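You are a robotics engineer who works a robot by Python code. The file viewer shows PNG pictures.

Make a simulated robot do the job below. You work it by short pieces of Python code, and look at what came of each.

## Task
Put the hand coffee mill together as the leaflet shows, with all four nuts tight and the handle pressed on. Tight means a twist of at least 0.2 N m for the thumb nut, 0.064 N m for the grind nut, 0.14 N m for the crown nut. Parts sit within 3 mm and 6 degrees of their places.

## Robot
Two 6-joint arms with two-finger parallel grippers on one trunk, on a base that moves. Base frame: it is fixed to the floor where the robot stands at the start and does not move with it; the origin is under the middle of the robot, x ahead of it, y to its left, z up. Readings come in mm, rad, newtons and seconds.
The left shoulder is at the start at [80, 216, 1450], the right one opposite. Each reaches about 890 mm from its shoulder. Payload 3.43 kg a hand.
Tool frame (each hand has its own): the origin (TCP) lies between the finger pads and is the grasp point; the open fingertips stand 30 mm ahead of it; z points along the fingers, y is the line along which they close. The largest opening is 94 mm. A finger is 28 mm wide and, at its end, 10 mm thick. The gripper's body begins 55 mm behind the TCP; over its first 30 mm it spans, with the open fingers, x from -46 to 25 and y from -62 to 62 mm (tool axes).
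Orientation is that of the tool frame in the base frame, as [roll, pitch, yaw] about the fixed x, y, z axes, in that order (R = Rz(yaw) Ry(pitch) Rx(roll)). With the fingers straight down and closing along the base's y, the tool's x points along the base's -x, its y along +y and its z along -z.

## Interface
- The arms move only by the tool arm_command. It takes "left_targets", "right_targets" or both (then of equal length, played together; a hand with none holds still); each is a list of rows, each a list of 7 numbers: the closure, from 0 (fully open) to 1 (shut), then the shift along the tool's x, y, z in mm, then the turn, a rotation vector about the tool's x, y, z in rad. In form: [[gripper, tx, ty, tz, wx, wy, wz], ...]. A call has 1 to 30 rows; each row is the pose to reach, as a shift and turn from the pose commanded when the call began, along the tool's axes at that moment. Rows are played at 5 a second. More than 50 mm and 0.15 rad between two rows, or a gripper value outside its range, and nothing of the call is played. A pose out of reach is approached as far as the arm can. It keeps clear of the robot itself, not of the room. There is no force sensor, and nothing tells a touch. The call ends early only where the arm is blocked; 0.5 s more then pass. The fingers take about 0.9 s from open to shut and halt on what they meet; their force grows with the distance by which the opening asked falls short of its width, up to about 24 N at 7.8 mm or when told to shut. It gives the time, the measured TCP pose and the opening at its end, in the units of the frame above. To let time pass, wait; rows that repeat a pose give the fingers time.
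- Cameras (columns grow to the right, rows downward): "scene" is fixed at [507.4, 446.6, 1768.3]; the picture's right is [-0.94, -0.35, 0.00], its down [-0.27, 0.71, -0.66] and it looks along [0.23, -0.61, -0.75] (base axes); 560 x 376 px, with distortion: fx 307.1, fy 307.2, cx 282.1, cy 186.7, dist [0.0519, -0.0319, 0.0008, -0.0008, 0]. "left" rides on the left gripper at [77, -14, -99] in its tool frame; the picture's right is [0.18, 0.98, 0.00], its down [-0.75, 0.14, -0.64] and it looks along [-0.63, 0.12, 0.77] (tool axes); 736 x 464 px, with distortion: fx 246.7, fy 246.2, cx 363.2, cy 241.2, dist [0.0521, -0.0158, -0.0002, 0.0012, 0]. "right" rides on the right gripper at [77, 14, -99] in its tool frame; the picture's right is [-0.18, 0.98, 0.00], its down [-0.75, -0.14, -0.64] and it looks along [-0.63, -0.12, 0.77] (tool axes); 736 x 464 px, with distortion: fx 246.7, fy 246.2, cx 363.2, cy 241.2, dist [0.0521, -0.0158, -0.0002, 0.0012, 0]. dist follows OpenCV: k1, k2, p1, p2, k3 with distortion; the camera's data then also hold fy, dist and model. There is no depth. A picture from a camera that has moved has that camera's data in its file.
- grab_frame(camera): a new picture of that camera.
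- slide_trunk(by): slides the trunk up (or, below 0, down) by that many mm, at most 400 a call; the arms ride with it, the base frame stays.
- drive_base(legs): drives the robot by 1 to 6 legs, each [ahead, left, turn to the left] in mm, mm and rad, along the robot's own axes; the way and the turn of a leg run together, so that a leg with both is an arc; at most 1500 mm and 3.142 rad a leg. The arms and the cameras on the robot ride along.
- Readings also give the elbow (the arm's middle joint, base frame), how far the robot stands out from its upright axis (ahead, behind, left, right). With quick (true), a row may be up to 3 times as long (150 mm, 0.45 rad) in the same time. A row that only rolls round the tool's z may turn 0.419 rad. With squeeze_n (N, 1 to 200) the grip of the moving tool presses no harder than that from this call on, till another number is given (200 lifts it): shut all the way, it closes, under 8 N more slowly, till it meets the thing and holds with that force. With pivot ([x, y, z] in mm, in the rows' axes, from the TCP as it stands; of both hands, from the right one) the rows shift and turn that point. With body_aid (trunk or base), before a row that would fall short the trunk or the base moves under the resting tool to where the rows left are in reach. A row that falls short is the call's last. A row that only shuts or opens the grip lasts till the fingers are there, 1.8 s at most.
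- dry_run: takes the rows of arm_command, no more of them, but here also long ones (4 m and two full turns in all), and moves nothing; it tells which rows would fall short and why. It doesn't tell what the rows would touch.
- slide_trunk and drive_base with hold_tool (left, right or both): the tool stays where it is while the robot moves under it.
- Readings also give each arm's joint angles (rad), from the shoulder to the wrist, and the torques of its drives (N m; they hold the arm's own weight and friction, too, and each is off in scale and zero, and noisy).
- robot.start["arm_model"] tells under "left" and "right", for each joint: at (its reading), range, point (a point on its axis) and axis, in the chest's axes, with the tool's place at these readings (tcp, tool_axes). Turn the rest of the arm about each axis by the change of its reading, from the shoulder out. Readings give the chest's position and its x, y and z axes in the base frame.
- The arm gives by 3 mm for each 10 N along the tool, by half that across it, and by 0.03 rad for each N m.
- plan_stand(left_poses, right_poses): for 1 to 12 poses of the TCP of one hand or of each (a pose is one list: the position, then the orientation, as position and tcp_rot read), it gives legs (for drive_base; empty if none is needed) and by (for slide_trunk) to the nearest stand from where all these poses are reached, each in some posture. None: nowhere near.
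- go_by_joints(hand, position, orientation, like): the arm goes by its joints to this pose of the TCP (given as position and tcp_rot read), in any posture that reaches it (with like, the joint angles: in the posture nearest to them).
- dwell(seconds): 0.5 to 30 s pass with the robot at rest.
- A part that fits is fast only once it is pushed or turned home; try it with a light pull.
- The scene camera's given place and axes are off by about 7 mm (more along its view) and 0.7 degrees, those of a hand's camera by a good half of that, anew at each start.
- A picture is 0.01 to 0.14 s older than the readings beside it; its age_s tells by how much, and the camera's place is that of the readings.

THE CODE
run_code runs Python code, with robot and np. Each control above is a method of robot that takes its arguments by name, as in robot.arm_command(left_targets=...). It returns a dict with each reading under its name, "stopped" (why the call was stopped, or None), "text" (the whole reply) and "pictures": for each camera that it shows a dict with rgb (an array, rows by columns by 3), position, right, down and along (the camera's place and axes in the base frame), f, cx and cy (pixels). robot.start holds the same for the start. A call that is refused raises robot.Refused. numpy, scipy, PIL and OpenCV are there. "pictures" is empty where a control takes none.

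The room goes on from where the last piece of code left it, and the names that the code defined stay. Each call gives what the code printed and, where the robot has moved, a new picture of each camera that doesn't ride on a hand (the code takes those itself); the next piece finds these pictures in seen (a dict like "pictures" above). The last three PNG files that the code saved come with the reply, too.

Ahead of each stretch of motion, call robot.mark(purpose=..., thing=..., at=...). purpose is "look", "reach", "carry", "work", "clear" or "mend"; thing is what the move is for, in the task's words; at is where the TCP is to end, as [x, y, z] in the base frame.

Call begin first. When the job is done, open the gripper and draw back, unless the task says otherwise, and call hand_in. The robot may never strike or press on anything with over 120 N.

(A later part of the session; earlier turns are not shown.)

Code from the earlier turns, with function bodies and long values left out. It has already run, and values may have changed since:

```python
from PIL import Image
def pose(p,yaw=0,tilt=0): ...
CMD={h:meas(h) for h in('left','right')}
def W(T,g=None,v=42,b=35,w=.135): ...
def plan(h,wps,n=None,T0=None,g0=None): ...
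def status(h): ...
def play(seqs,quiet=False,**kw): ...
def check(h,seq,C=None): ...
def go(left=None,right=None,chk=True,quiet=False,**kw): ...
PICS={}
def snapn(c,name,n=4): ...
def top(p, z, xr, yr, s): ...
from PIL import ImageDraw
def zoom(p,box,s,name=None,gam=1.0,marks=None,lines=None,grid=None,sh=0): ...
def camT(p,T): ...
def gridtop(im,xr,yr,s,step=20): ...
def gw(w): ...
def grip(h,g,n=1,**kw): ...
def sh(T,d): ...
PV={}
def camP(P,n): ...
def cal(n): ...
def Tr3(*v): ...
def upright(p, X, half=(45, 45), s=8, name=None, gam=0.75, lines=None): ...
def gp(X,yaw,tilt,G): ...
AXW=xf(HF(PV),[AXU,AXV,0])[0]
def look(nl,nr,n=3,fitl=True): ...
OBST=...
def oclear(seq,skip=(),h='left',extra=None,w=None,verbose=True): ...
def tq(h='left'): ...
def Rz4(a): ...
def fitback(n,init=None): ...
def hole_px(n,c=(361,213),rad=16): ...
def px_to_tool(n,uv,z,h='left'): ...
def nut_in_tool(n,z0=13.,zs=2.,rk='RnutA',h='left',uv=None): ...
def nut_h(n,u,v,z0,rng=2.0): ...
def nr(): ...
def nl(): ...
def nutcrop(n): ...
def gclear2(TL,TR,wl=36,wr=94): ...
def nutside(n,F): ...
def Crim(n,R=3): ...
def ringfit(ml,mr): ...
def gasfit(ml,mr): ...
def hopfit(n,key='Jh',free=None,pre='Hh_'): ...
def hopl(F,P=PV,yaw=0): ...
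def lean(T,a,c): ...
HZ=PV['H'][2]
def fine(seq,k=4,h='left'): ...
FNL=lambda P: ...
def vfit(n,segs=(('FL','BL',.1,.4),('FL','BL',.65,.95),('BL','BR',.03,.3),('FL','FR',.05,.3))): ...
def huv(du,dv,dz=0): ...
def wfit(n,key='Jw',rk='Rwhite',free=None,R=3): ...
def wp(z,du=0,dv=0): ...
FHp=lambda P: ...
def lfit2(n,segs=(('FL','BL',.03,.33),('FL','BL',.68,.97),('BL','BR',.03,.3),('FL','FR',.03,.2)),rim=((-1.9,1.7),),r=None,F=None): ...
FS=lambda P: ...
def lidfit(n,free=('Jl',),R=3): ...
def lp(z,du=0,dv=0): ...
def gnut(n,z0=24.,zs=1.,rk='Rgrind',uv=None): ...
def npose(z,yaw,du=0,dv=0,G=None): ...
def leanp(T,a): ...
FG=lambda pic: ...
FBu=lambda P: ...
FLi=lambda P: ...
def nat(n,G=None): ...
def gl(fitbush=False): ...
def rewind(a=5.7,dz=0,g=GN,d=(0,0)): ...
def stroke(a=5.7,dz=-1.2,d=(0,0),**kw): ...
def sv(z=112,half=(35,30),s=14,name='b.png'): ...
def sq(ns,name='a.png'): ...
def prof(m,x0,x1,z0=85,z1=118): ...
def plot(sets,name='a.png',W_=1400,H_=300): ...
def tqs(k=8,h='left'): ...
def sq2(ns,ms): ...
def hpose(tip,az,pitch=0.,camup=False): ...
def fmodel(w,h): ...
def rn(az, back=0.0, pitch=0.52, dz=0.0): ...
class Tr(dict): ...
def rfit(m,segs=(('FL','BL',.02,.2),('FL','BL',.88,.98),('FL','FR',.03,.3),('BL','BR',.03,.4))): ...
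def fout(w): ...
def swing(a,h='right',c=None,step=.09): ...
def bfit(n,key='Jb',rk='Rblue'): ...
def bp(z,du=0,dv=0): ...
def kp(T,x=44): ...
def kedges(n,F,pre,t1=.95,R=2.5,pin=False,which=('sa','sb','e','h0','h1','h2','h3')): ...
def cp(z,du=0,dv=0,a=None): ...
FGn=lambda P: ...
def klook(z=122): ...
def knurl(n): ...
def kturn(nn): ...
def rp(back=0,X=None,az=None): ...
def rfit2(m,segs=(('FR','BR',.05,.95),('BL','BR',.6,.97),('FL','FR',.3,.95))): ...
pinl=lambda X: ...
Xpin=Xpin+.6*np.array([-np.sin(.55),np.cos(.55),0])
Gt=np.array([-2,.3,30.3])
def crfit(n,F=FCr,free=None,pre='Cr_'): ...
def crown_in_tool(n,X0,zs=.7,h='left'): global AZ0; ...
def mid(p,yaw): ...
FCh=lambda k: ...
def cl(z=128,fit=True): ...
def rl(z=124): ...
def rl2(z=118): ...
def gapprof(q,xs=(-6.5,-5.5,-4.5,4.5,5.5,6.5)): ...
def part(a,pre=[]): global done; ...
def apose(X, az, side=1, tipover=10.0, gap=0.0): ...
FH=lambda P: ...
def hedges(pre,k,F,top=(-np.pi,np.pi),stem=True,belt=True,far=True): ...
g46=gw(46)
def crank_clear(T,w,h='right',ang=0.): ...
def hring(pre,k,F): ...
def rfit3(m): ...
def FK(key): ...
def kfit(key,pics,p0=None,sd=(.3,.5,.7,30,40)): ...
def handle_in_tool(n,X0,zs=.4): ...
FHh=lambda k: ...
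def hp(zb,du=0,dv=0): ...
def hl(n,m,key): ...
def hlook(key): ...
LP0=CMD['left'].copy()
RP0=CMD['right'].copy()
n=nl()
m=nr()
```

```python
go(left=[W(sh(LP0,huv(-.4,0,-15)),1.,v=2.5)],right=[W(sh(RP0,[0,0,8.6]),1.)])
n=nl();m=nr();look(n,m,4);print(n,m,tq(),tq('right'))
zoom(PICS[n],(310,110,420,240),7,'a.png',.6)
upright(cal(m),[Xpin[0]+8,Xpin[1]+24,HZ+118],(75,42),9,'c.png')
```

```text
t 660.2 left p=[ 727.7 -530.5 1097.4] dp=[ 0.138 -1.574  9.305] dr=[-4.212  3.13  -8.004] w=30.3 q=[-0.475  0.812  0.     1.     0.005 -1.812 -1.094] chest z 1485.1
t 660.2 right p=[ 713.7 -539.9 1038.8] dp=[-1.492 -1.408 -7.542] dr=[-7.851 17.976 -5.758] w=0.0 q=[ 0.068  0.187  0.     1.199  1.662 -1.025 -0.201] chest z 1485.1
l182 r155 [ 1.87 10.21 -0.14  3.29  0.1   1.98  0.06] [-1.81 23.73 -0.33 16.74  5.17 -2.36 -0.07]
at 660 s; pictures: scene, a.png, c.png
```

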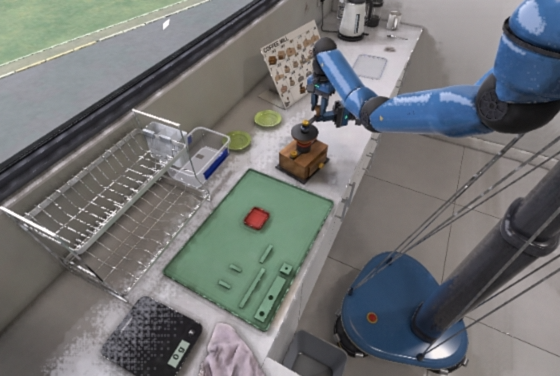

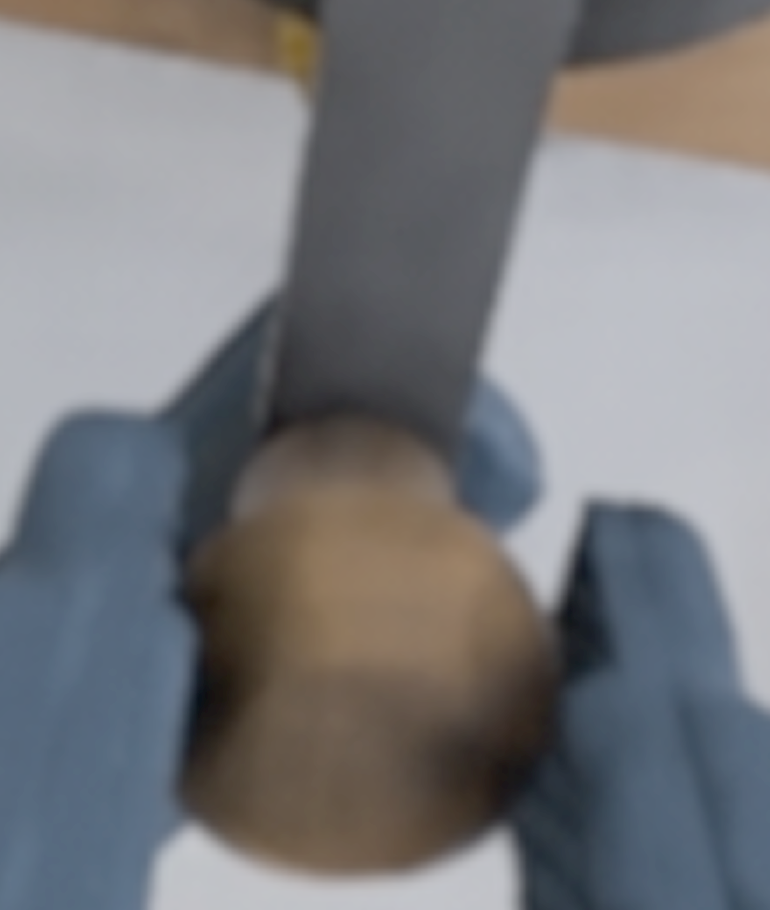

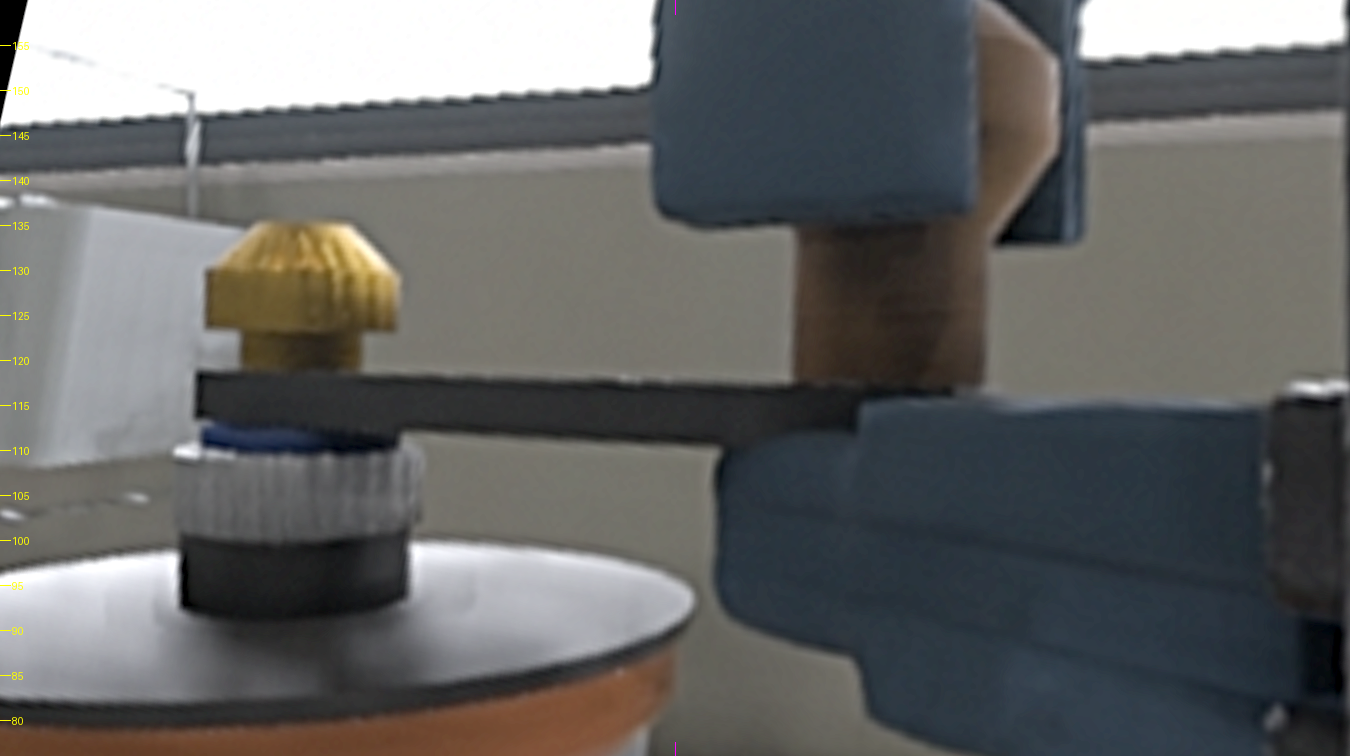

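```python
robot.mark(purpose='work',thing='handle (light pull to try the fit)',at=list(map(float,LP0[:3,3])))
go(left=[W(sh(LP0,huv(-.4,0,-4.5)),1.,v=3.5,b=1),W(sh(LP0,huv(-.4,0,0.)),1.,v=2)],right=[W(sh(RP0,[0,0,0]),1.,v=3,b=1),W(sh(RP0,[0,0,-5]),1.,v=2.2)])
n=nl();m=nr();look(n,m,4);print(n,m,tq(),tq('right'))
zoom(PICS[n],(310,110,420,240),7,'a.png',.6)
upright(cal(m),[Xpin[0]+8,Xpin[1]+24,HZ+118],(75,42),9,'c.png')
```

```text
t 662.5 left p=[ 727.5 -528.1 1101.5] dp=[-0.062  0.826 -1.595] dr=[-3.591  1.86  -8.001] w=29.9 q=[-0.475  0.806  0.     1.025  0.003 -1.827 -1.094] chest z 1485.1
t 662.5 right p=[ 713.4 -538.8 1031.8] dp=[-1.792 -0.308 -0.942] dr=[-0.352 -1.229 -1.796] w=0.0 q=[ 0.07   0.199  0.     1.152  1.707 -1.038 -0.26 ] chest z 1485.1
l183 r156 [ 0.63 22.1  -0.27  9.32  0.52  0.16 -0.04] [-0.14 13.21 -0.32  7.35  1.06 -0.35  0.  ]
at 663 s; pictures: scene, a.png, c.png
```

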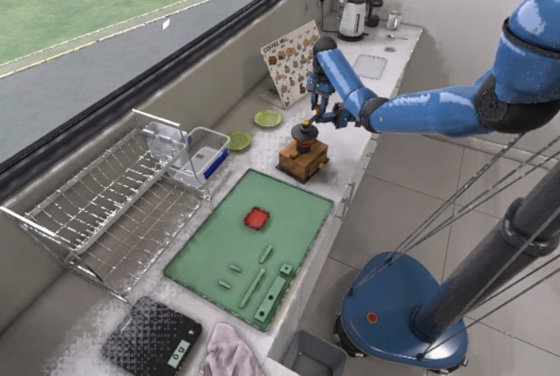

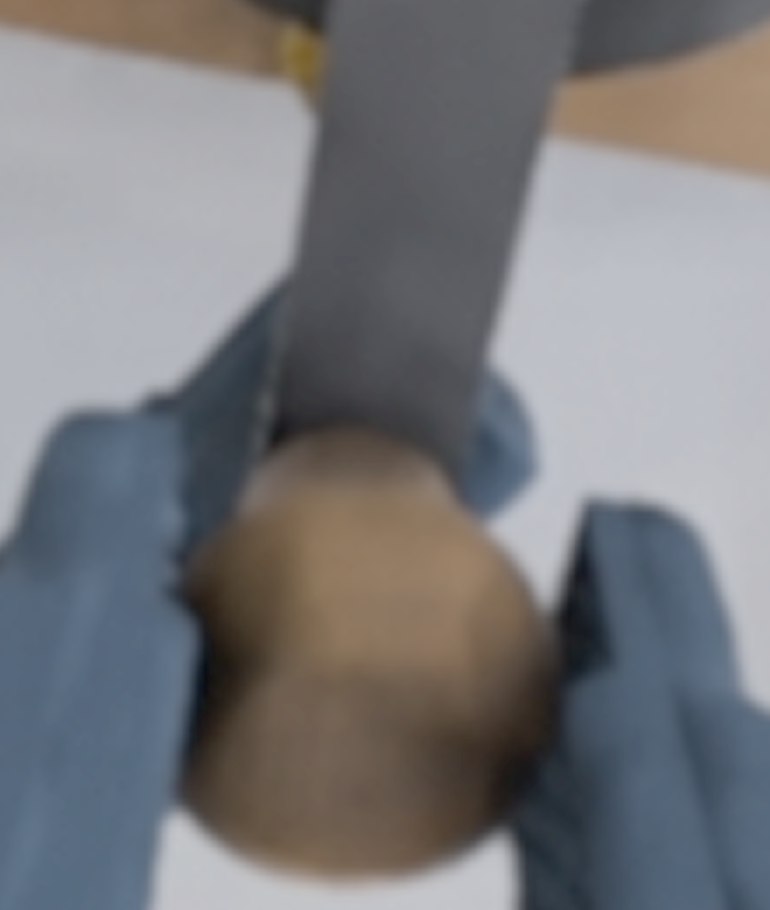

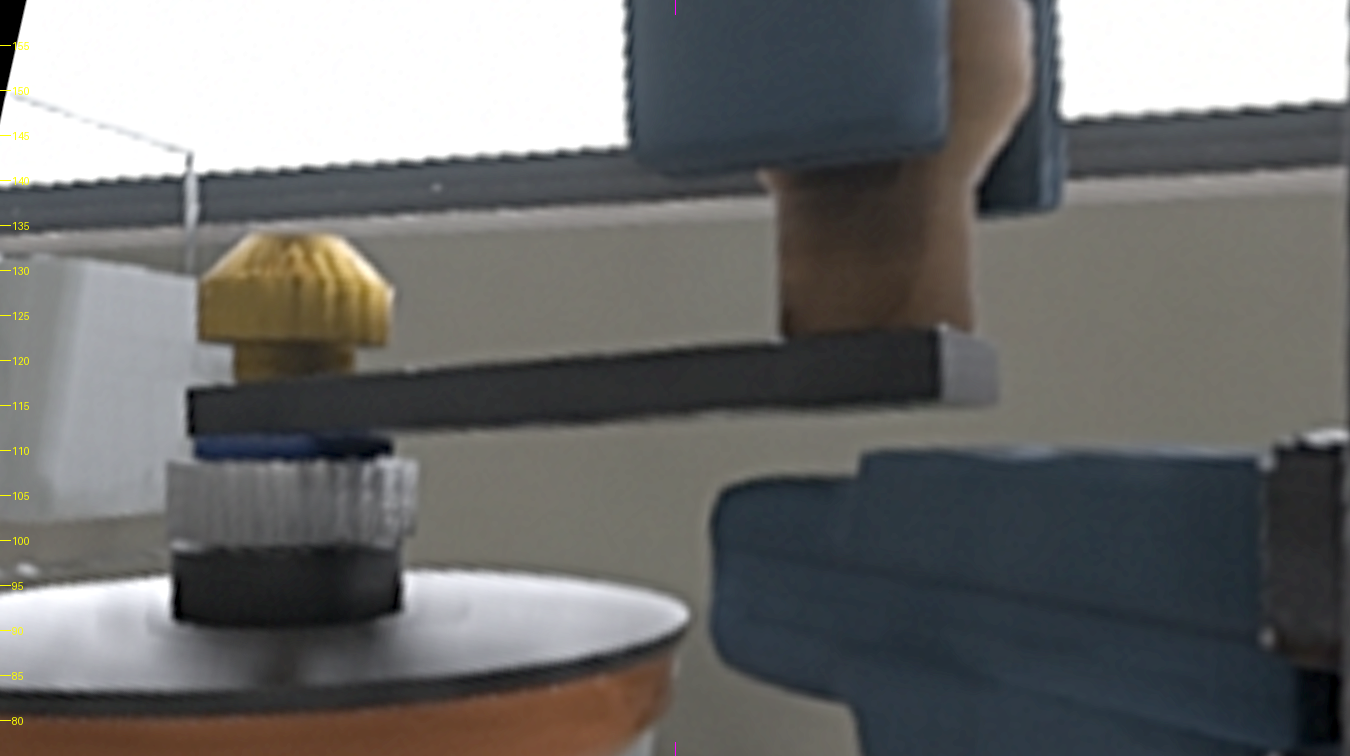

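```python
robot.mark(purpose='clear',thing='handle and crank',at=list(map(float,LP0[:3,3]+[0,0,45])))
Rb=CMD['right']@Tr3(0,-1,-48)
go(left=[W(sh(CMD['left'],huv(1.6,-.3,-6.5)),1.,v=2)],right=[W(Rb,1.,v=14)])
grip('left',g46)
n=nl();m=nr();look(n,m,4);print(n,m,tq(),tq('right'))
upright(cal(m),[Xpin[0]+10,Xpin[1]+32,HZ+118],(75,42),9,'c.png')
I=Image.new('RGB',(1500,1000))
sn=snapn('scene','s17',6)
for i,k in enumerate(['s0','s17']):
    I.paste(Image.fromarray(PICS[k]['rgb']).crop((140,190,360,376)).resize((748,632),Image.LANCZOS),(750*i,0))
I.crop((0,0,1500,632)).save('a.png')
```

```text
t 664.7 left p=[ 727.9 -528.7 1096.8] dp=[-1.081  1.023  0.205] dr=[ 3.057  2.75  -6.996] w=29.9 q=[-0.475  0.81   0.     1.     0.    -1.81  -1.093] chest z 1485.1
t 664.7 right p=[ 674.1 -567.4 1031.7] dp=[-2.026 -1.018 -0.042] dr=[-0.008 -3.438 -2.794] w=0.0 q=[ 0.175  0.129  0.     1.243  1.669 -1.138 -0.223] chest z 1485.1
t 665.8 left p=[ 728.3 -528.7 1096.9] dp=[-0.681  1.023  0.305] dr=[-8.111 -2.074 -6.984] w=46.1 q=[-0.473  0.805  0.     1.011  0.003 -1.808 -1.094] chest z 1485.1
l184 r157 [ 1.86 19.85  0.12  7.9   0.13 -0.01 -0.08] [-0.43 12.42 -0.25  7.09  1.18 -0.25 -0.01]
at 666 s; pictures: scene, c.png, a.png
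```

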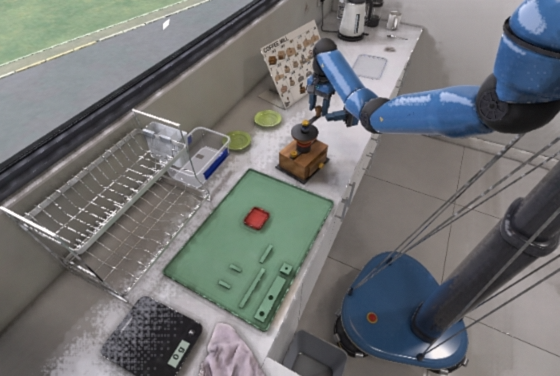

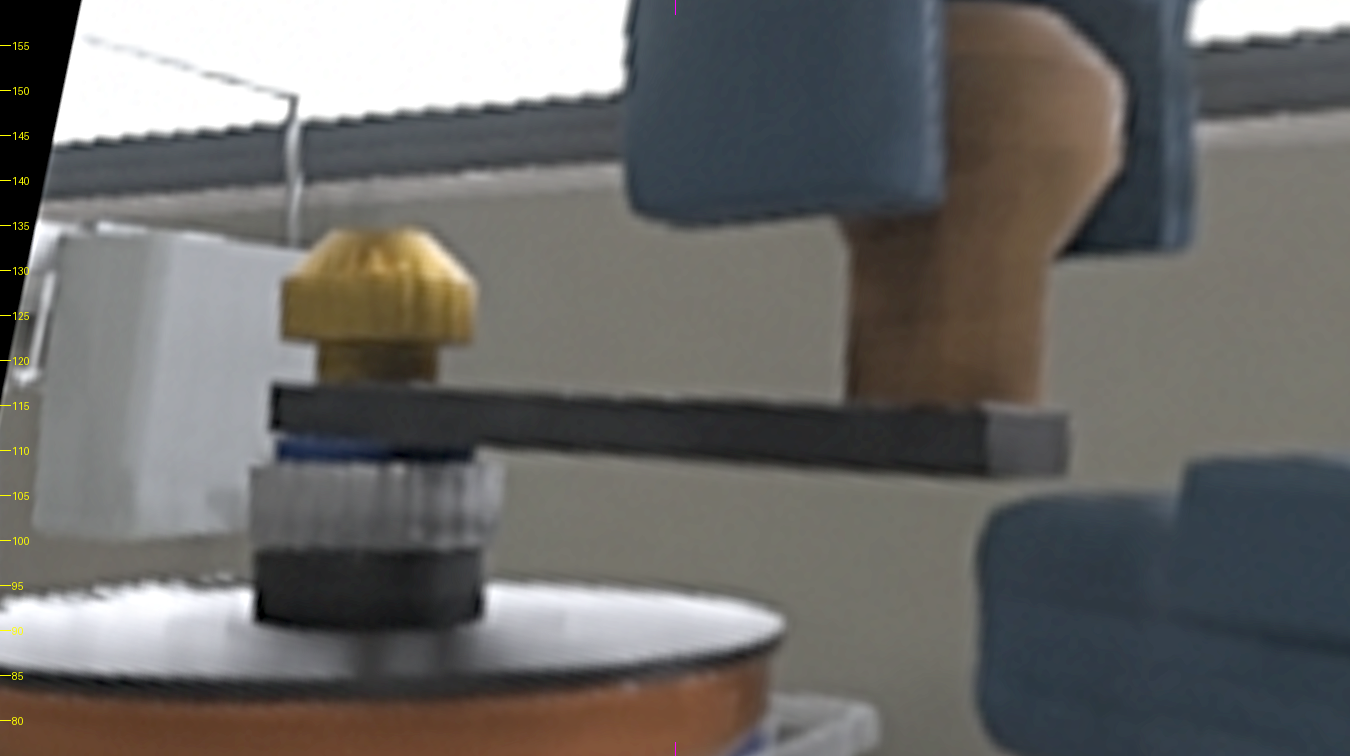

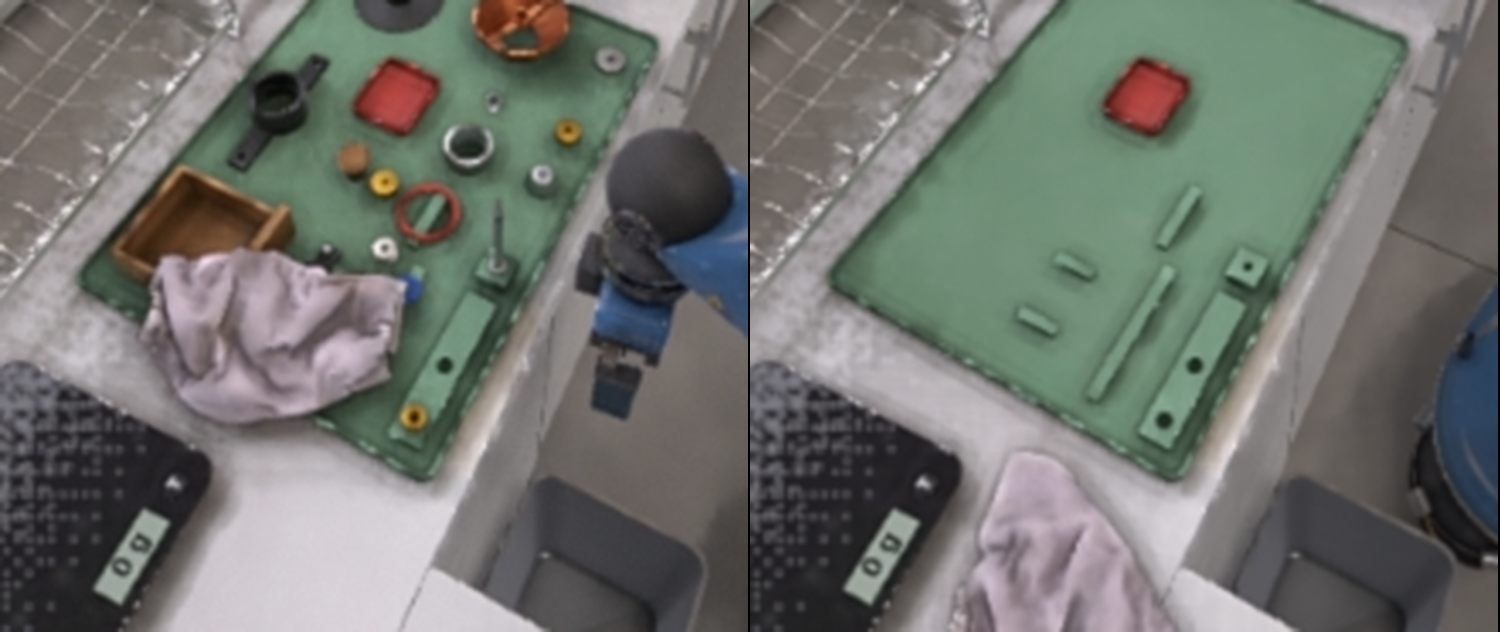

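```python
F=hl(n,m,'Kd7')
I=Image.new('RGB',(1600,1000))
for i,k in enumerate(['s0','s1','s2','s3','s4','s5','s6','s7']):
    im=Image.fromarray(PICS[k]['rgb']).crop((130,176,330,376)).resize((400,400),Image.LANCZOS);ImageDraw.Draw(im).text((4,4),k+' t=%s'%PICS[k].get('st',{}).get('time'),fill=(255,255,0));I.paste(im,(400*(i%4),400*(i//4)))
I.crop((0,0,1600,800)).save('a.png')
ks=[f'l{i}' for i in range(5,35) if f'l{i}' in PICS]
I=Image.new('RGB',(6*276,5*174))
for i,k in enumerate(ks):
    im=Image.fromarray(PICS[k]['rgb']).resize((276,174),Image.LANCZOS);ImageDraw.Draw(im).text((4,4),k+' '+str(np.round(PICS[k]['st']['left_position'])),fill=(255,255,0));I.paste(im,(276*(i%6),174*(i//6)))
I.save('b.png')
```

```text
He_l184_0:25 -0.03/0.07 | He_l184_1:18 -0.10/0.09 | He_l184_2:25 +0.07/0.20 | He_l184_3:16 -0.23/0.07 | He_l184_rim0:50 -0.03/0.38
d_l184l [ 0.359  0.661 -0.504 -2.241  1.562 -1.462] +- [0.19  0.193 0.259 1.122 1.108 1.009]
Kd7_l184_s-1:50 +0.18/0.49 | Kd7_l184_s1:49 -0.81/0.58
Kd7 [  0.623  -0.32  116.748 -12.275   1.596] +- [0.192 0.4   0.285 4.463 4.886]
pin foot (housing) [[ -0.391 -82.913 116.616]] pin top [[ -0.391 -82.935 130.416]]
handle bottom in crank frame (radial, tangential +u, z) [ 0.41   0.753 -6.379]
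at 666 s; pictures: a.png, b.png
```

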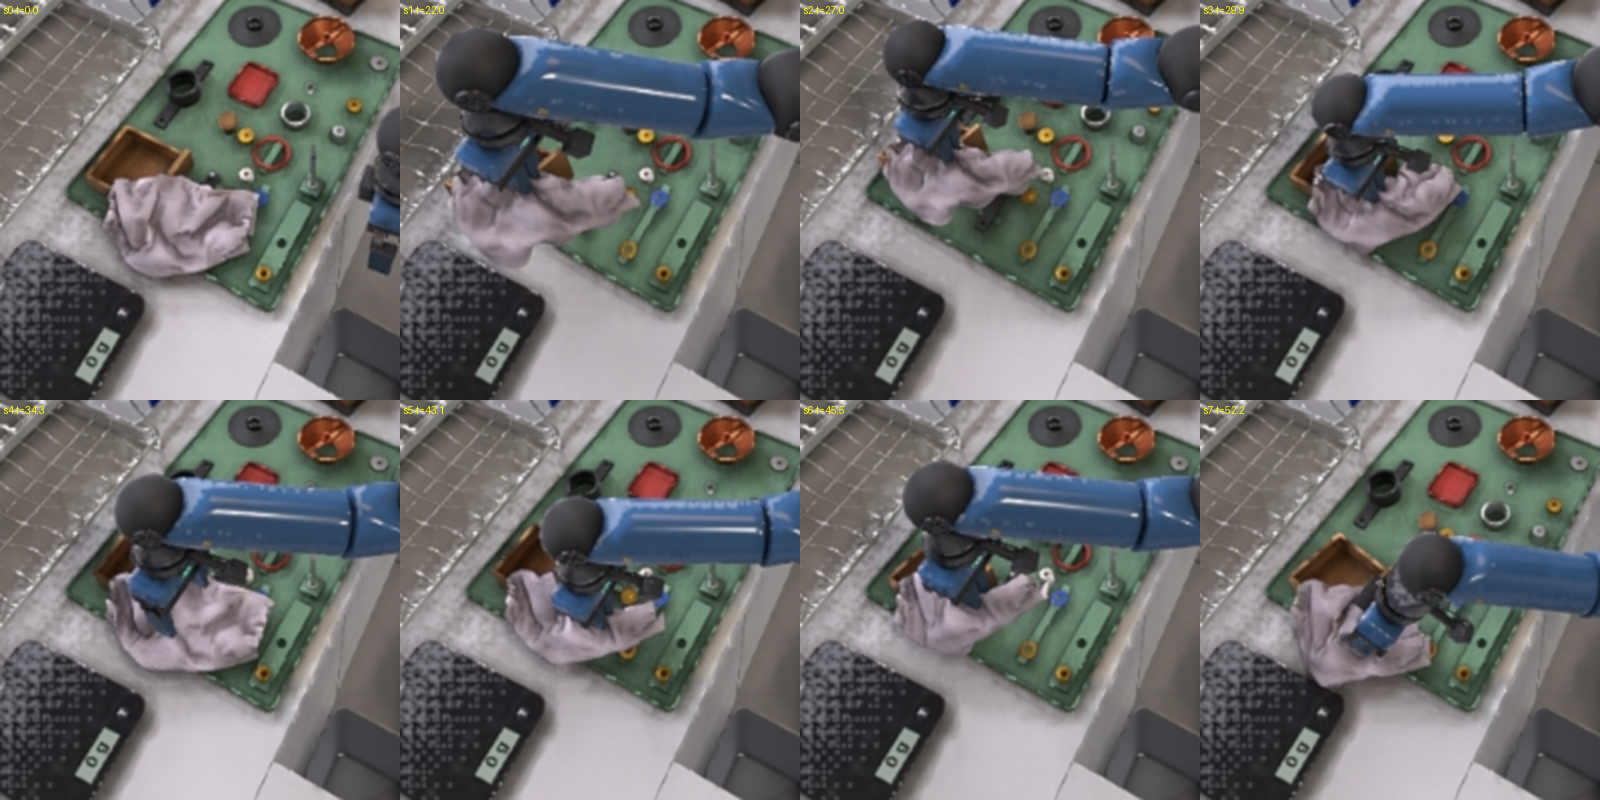

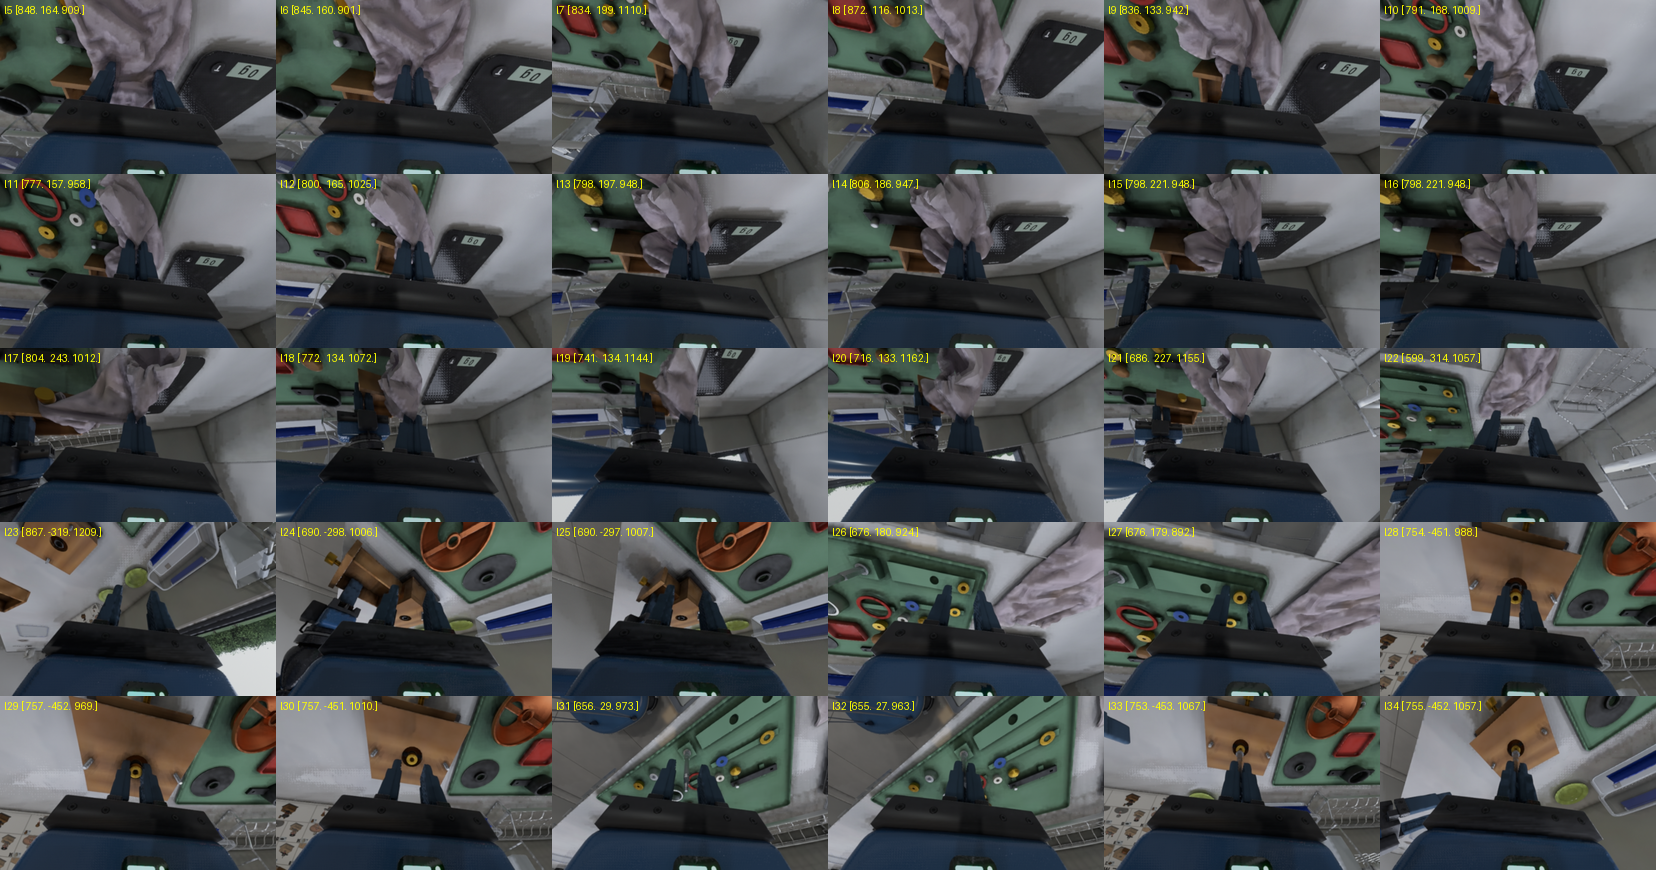

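```python
xr=(440,1000);yr=(0,560);s=1.3
def cam_any(k):
    try: return camT(PICS[k],camP(PV,k))
    except Exception as e: return PICS[k]
L=[('s0',872),('l4',872),('l22',862),('s17',862),('l26',862),('l164',862)]
w=int((yr[1]-yr[0])*s)
I=Image.new('RGB',(2*w,2*w))
for i,(k,z) in enumerate(L[:4]):
    im=top(cam_any(k),z,xr,yr,s);im=(255*(im/255.)**.8).astype(np.uint8);J=Image.fromarray(gridtop(im,xr,yr,s,40));ImageDraw.Draw(J).text((50,30),k,fill=(255,0,0));I.paste(J,(w*(i%2),w*(i//2)))
I.save('a.png')
```

```text
at 666 s; pictures: a.png
```

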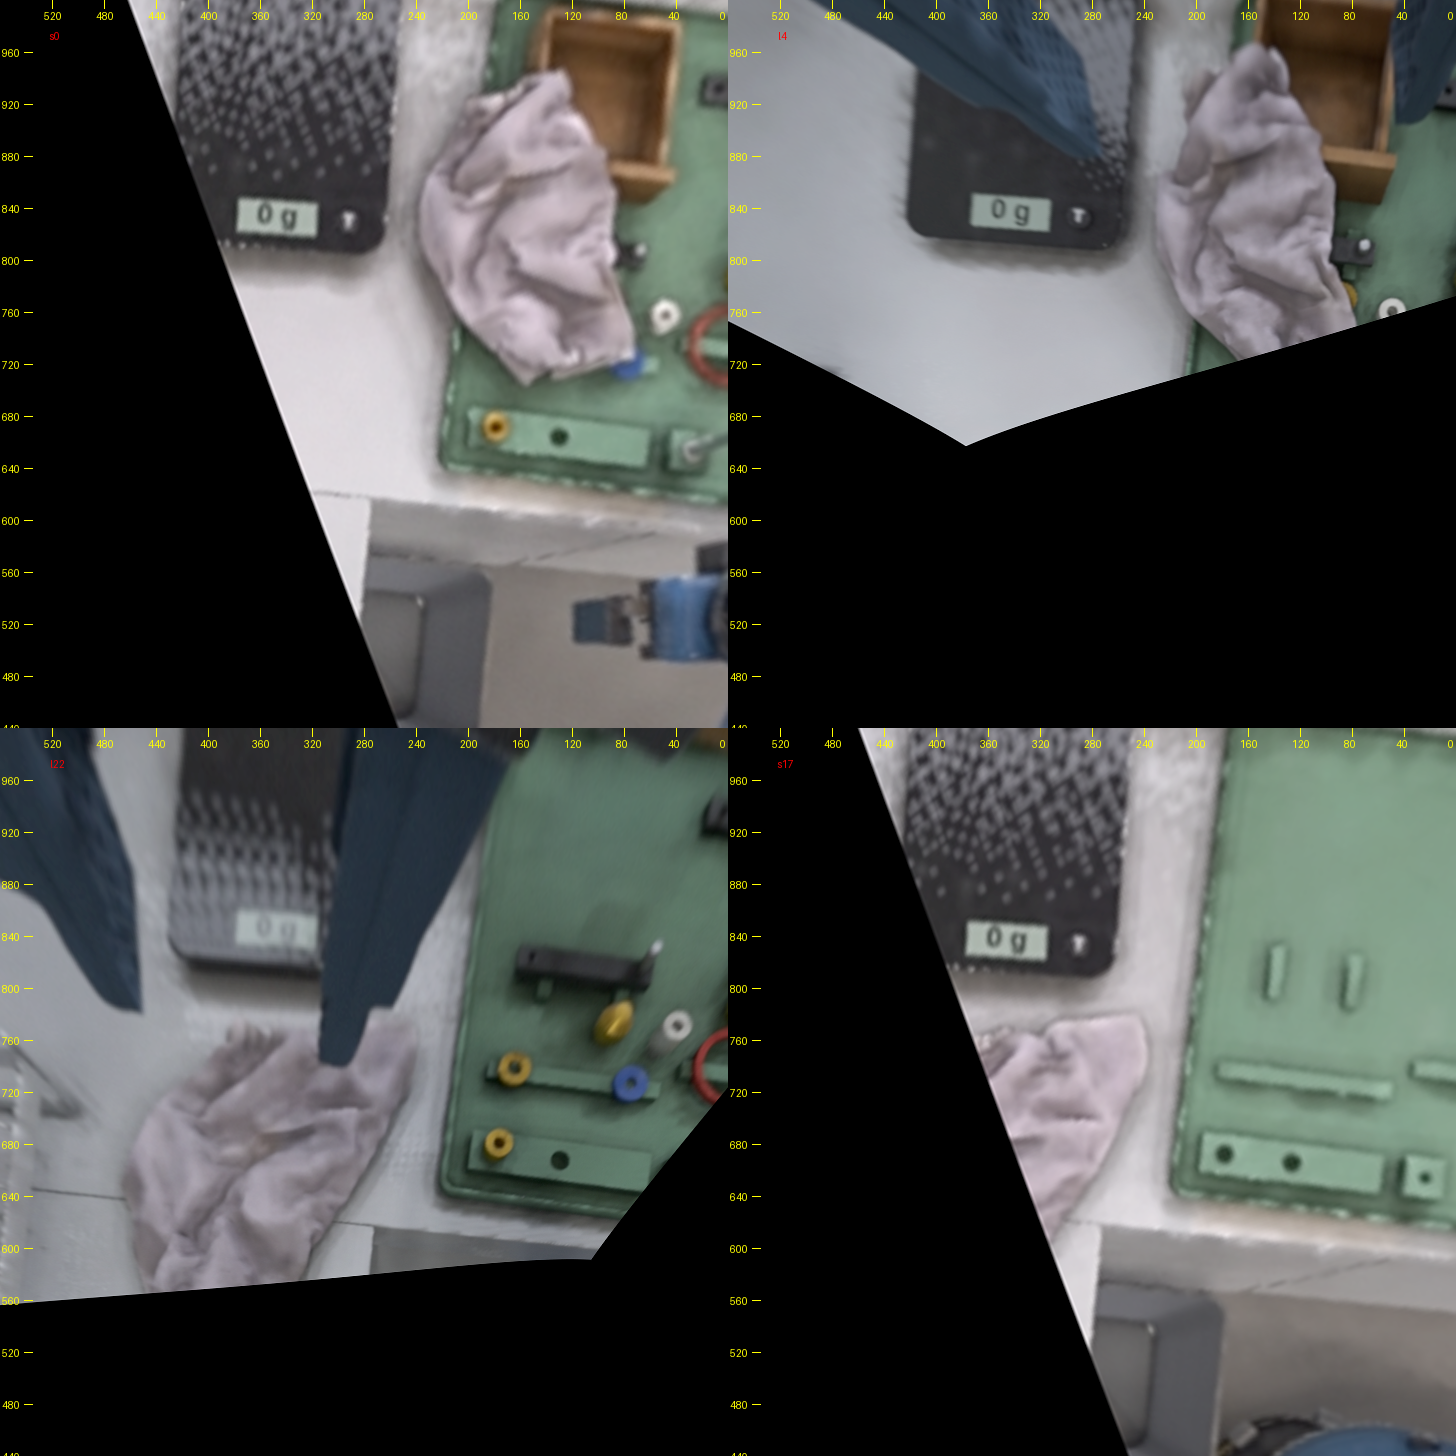

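```python
OBST.pop('handle',None);OBST['mhandle']=(Xpin[0],Xpin[1],15.8,HZ+153)
g60=gw(60);YK=-.5
T1=sh(CMD['left'],[0,0,30])
Th=gp([655,355,965],YK,0,Gt)
sl=plan('left',[W(T1,g46,v=14,b=6),W(pose([815,-440,1128],-1.75),g60,b=50),W(pose([815,-40,1065],-1.15),g60,b=120),W(Th,g60)])
print(len(sl),check('left',sl));c=oclear(fine(sl),skip=('pin',),w=46)
Rb=sh(CMD['right']@Tr3(0,0,-110),[0,0,20])
sr=plan('right',[W(CMD['right']@Tr3(0,0,-35),1.,v=22,b=15),W(Rb,0.,v=22)]);print(len(sr),check('right',sr));oclear(fine(sr,h='right'),h='right')
assert check('left',sl)[0]<2 and check('right',sr)[0]<2 and c>4
robot.mark(purpose='reach',thing='cloth (to lay it back where it was)',at=[655.,355.,890.])
play({'left':sl,'right':sr})
n=nl();m=nr();look(n,m,4);print(n,m)
Image.fromarray(PICS[n]['rgb']).resize((1472,928),Image.LANCZOS).save('a.png')
upright(cal(m),[AXW[0]-6,AXW[1]-14,HZ+35],(140,135),4.2,'b.png')
xr=(440,860);yr=(180,560);s=2
I=Image.new('RGB',(2*760,840))
for i,k in enumerate([n,'l22']):
    im=top(cam_any(k),865,xr,yr,s);im=(255*(im/255.)**.8).astype(np.uint8);I.paste(Image.fromarray(gridtop(im,xr,yr,s,20)),(760*i,0))
I.save('c.png')
```

```text
26 (np.float64(3.2210826307780427), 10, array([ 1.251,  0.627,  0.   ,  1.018,  0.   , -1.645, -1.415]))
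104 rows {'mhandle': (5.1, 9), 'mcrown': (24.8, 21)}
7 (np.float64(5.880266578641286e-13), 5, array([ 0.451,  0.022,  0.   ,  1.438,  1.589, -1.408, -0.113]))
28 rows {'mhandle': (21.0, 0)}
Traceback (most recent call last):
  File "code341", line 9, in <module>
    assert check('left',sl)[0]<2 and check('right',sr)[0]<2 and c>4
           ^^^^^^^^^^^^^^^^^^^^^^^^^^^^^^^^^^^^^^^^^^^^^^^^^^^^^^^^
AssertionError
at 666 s; pictures: none, as the robot has not moved
```

```python
sl=plan('left',[W(T1,g46,v=14,b=6),W(pose([822,-440,1124],-1.75),g60,b=50),W(pose([830,-40,1040],-1.15),g60,b=120),W(Th,g60)])
print(len(sl),check('left',sl));c=oclear(fine(sl),skip=('pin',),w=46)
assert check('left',sl)[0]<2 and check('right',sr)[0]<2 and c>4
robot.mark(purpose='reach',thing='cloth (to lay it back where it was)',at=[655.,355.,890.])
play({'left':sl,'right':sr})
n=nl();m=nr();look(n,m,4);print(n,m)
Image.fromarray(PICS[n]['rgb']).resize((1472,928),Image.LANCZOS).save('a.png')
upright(cal(m),[AXW[0]-6,AXW[1]-14,HZ+35],(140,135),4.2,'b.png')
xr=(440,860);yr=(180,560);s=2
I=Image.new('RGB',(2*760,840))
for i,k in enumerate([n,'l22']):
    im=top(cam_any(k),865,xr,yr,s);im=(255*(im/255.)**.8).astype(np.uint8);I.paste(Image.fromarray(gridtop(im,xr,yr,s,20)),(760*i,0))
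I.save('c.png')
```

```text
26 (np.float64(8.979214916197274e-12), 22, array([ 1.251,  0.627,  0.   ,  1.018,  0.   , -1.645, -1.415]))
104 rows {'mhandle': (4.6, 9), 'mcrown': (22.0, 20)}
t 672.1 left p=[655.3 356.4 991.1] dp=[ 2.199  0.704 -4.2  ] dr=[-8.499  2.367 -0.601] w=60.3 q=[ 1.251  0.642  0.     0.979  0.003 -1.628 -1.419] chest z 1485.1
t 672.1 right p=[ 585.6 -631.9 1054.2] dp=[-1.    -1.604  2.458] dr=[-0.699  0.98  -0.796] w=93.7 q=[ 0.457  0.019  0.     1.445  1.587 -1.414 -0.108] chest z 1485.1
l185 r158
at 672 s; pictures: scene, a.png, b.png, c.png
```

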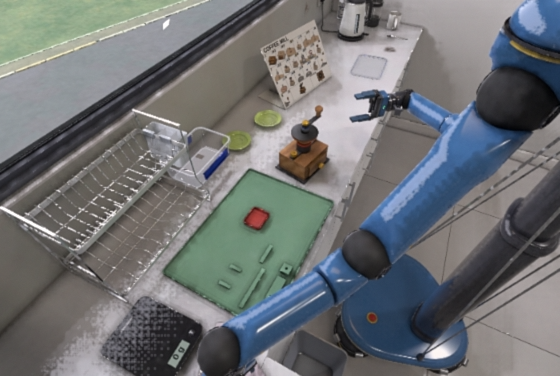

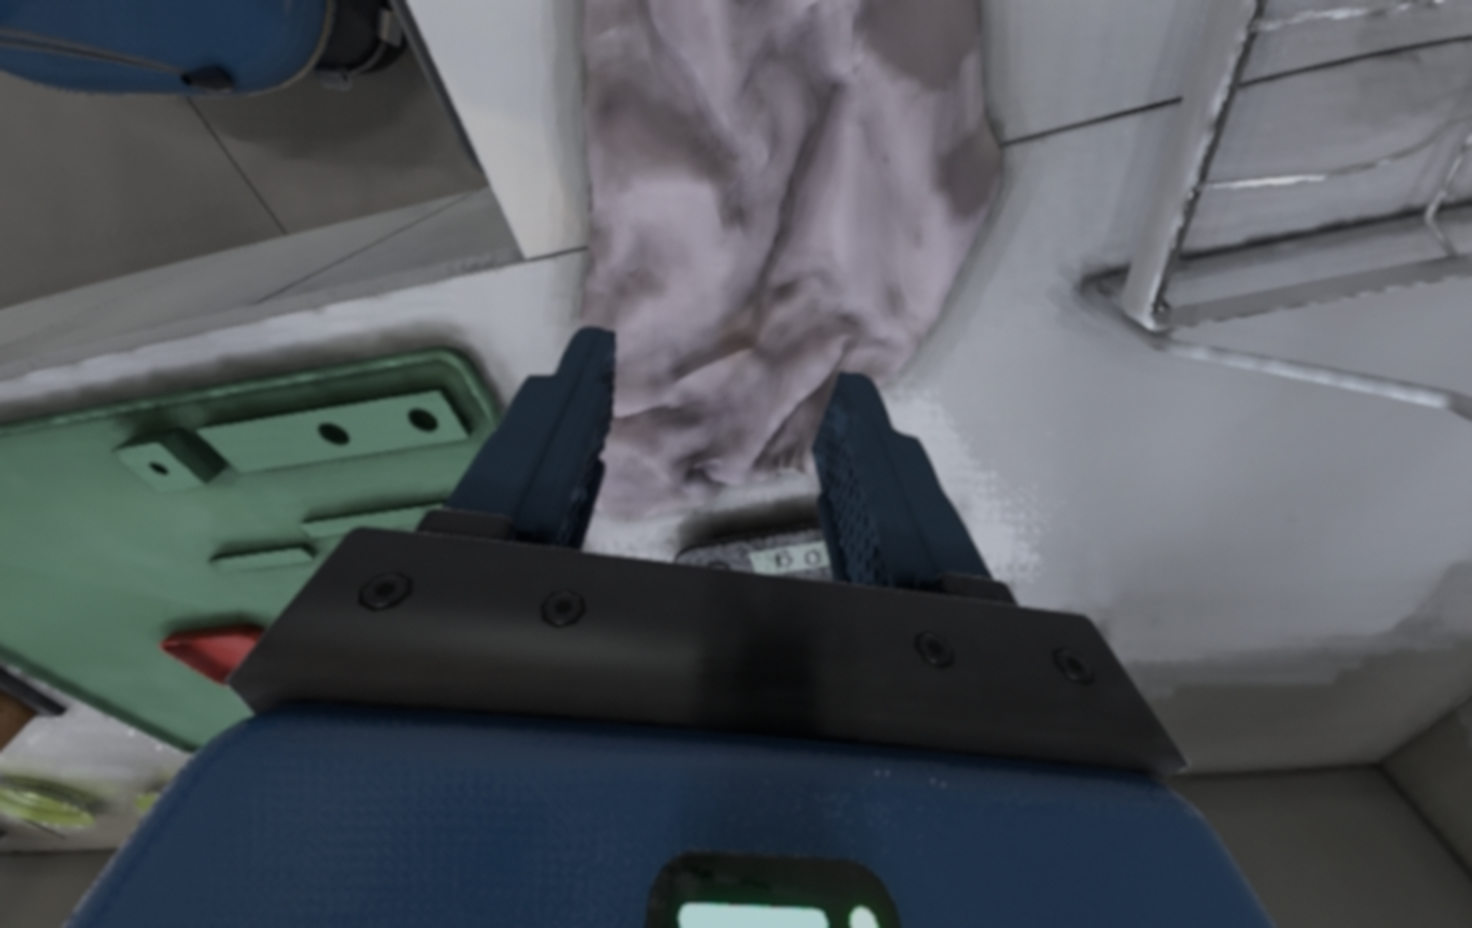

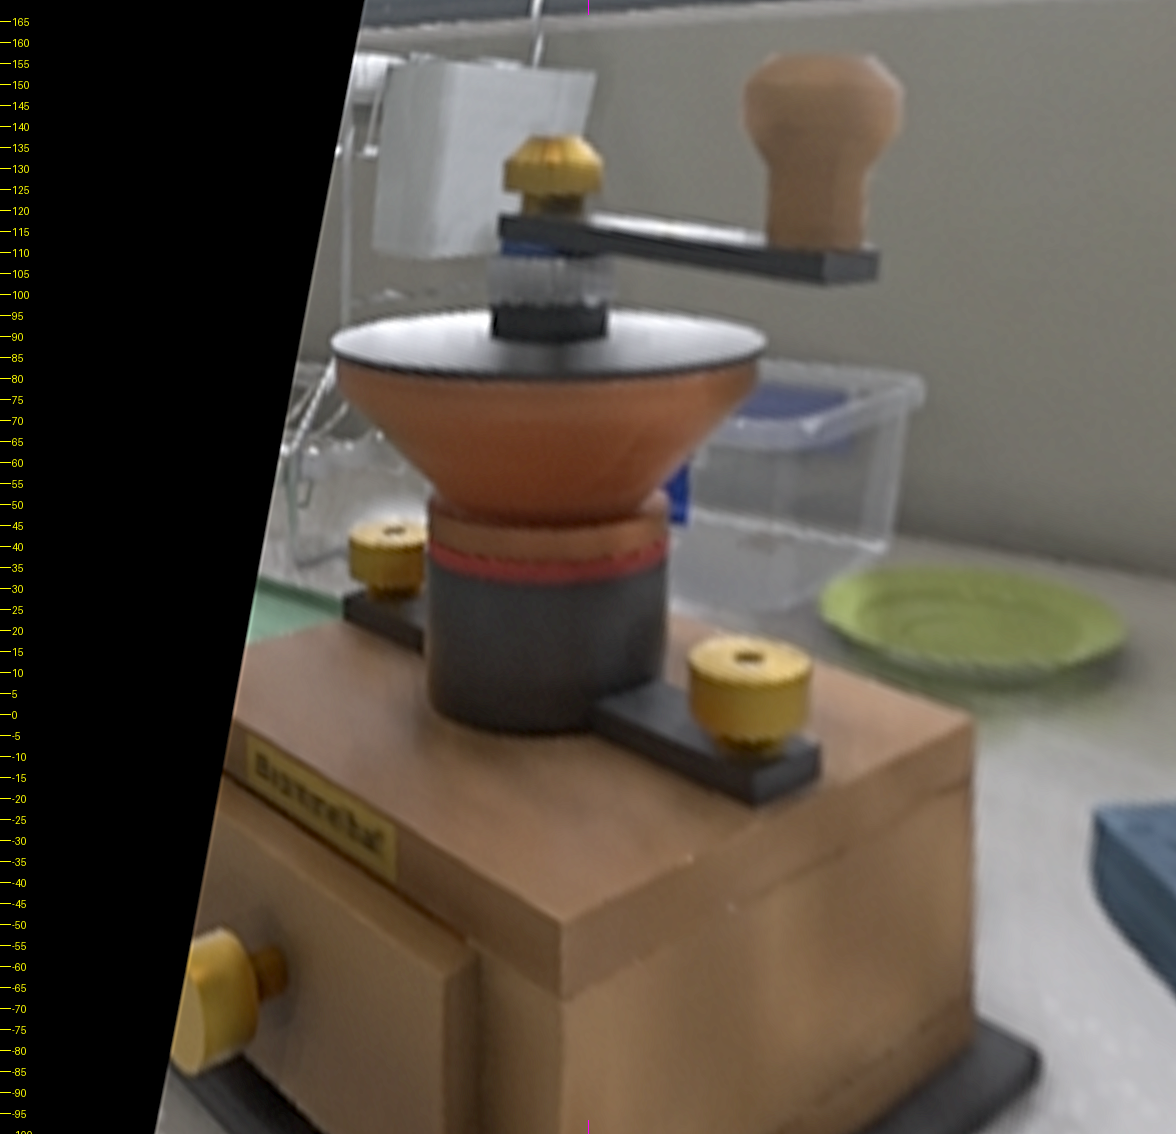

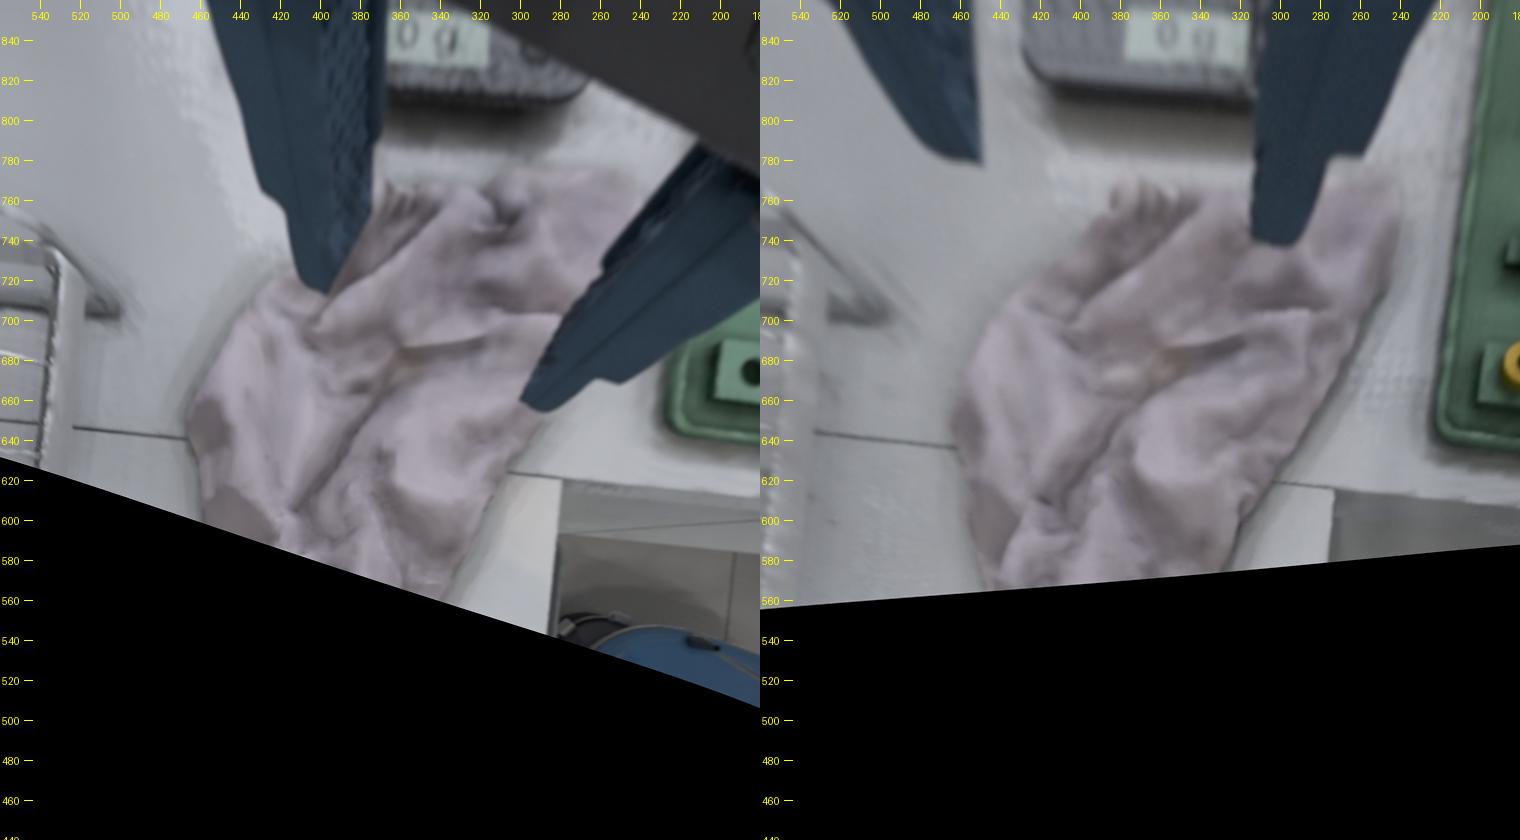

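```python
Tp=gp([645,368,863],YK,0,Gt)
robot.mark(purpose='reach',thing='cloth',at=list(map(float,Tp[:3,3])))
go(left=[W(sh(Tp,[0,0,30]),g60,v=30,b=10),W(Tp,g60,v=12)])
print(tq())
grip('left',1.,squeeze_n=200)
n=nl();snapn('left',n,3);print(tq())
Image.fromarray(PICS[n]['rgb']).resize((1472,928),Image.LANCZOS).save('a.png')
```

```text
t 674.0 left p=[645.2 369.3 898.8] dp=[2.099 0.604 5.5  ] dr=[-6.743  1.414 -2.599] w=60.3 q=[ 1.279  0.909  0.     0.154  0.003 -1.07  -1.449] chest z 1484.7
[ 1.65 19.14 -0.39  7.19  0.13 -0.07 -0.08]
t 675.5 left p=[645.3 369.3 899. ] dp=[2.199 0.604 5.7  ] dr=[-6.743  1.414 -2.599] w=0.1 q=[ 1.278  0.902  0.     0.171  0.003 -1.08  -1.447] chest z 1484.7
[ 1.85 19.33 -0.17  7.    0.11  0.05 -0.07]
at 676 s; pictures: scene, a.png
```

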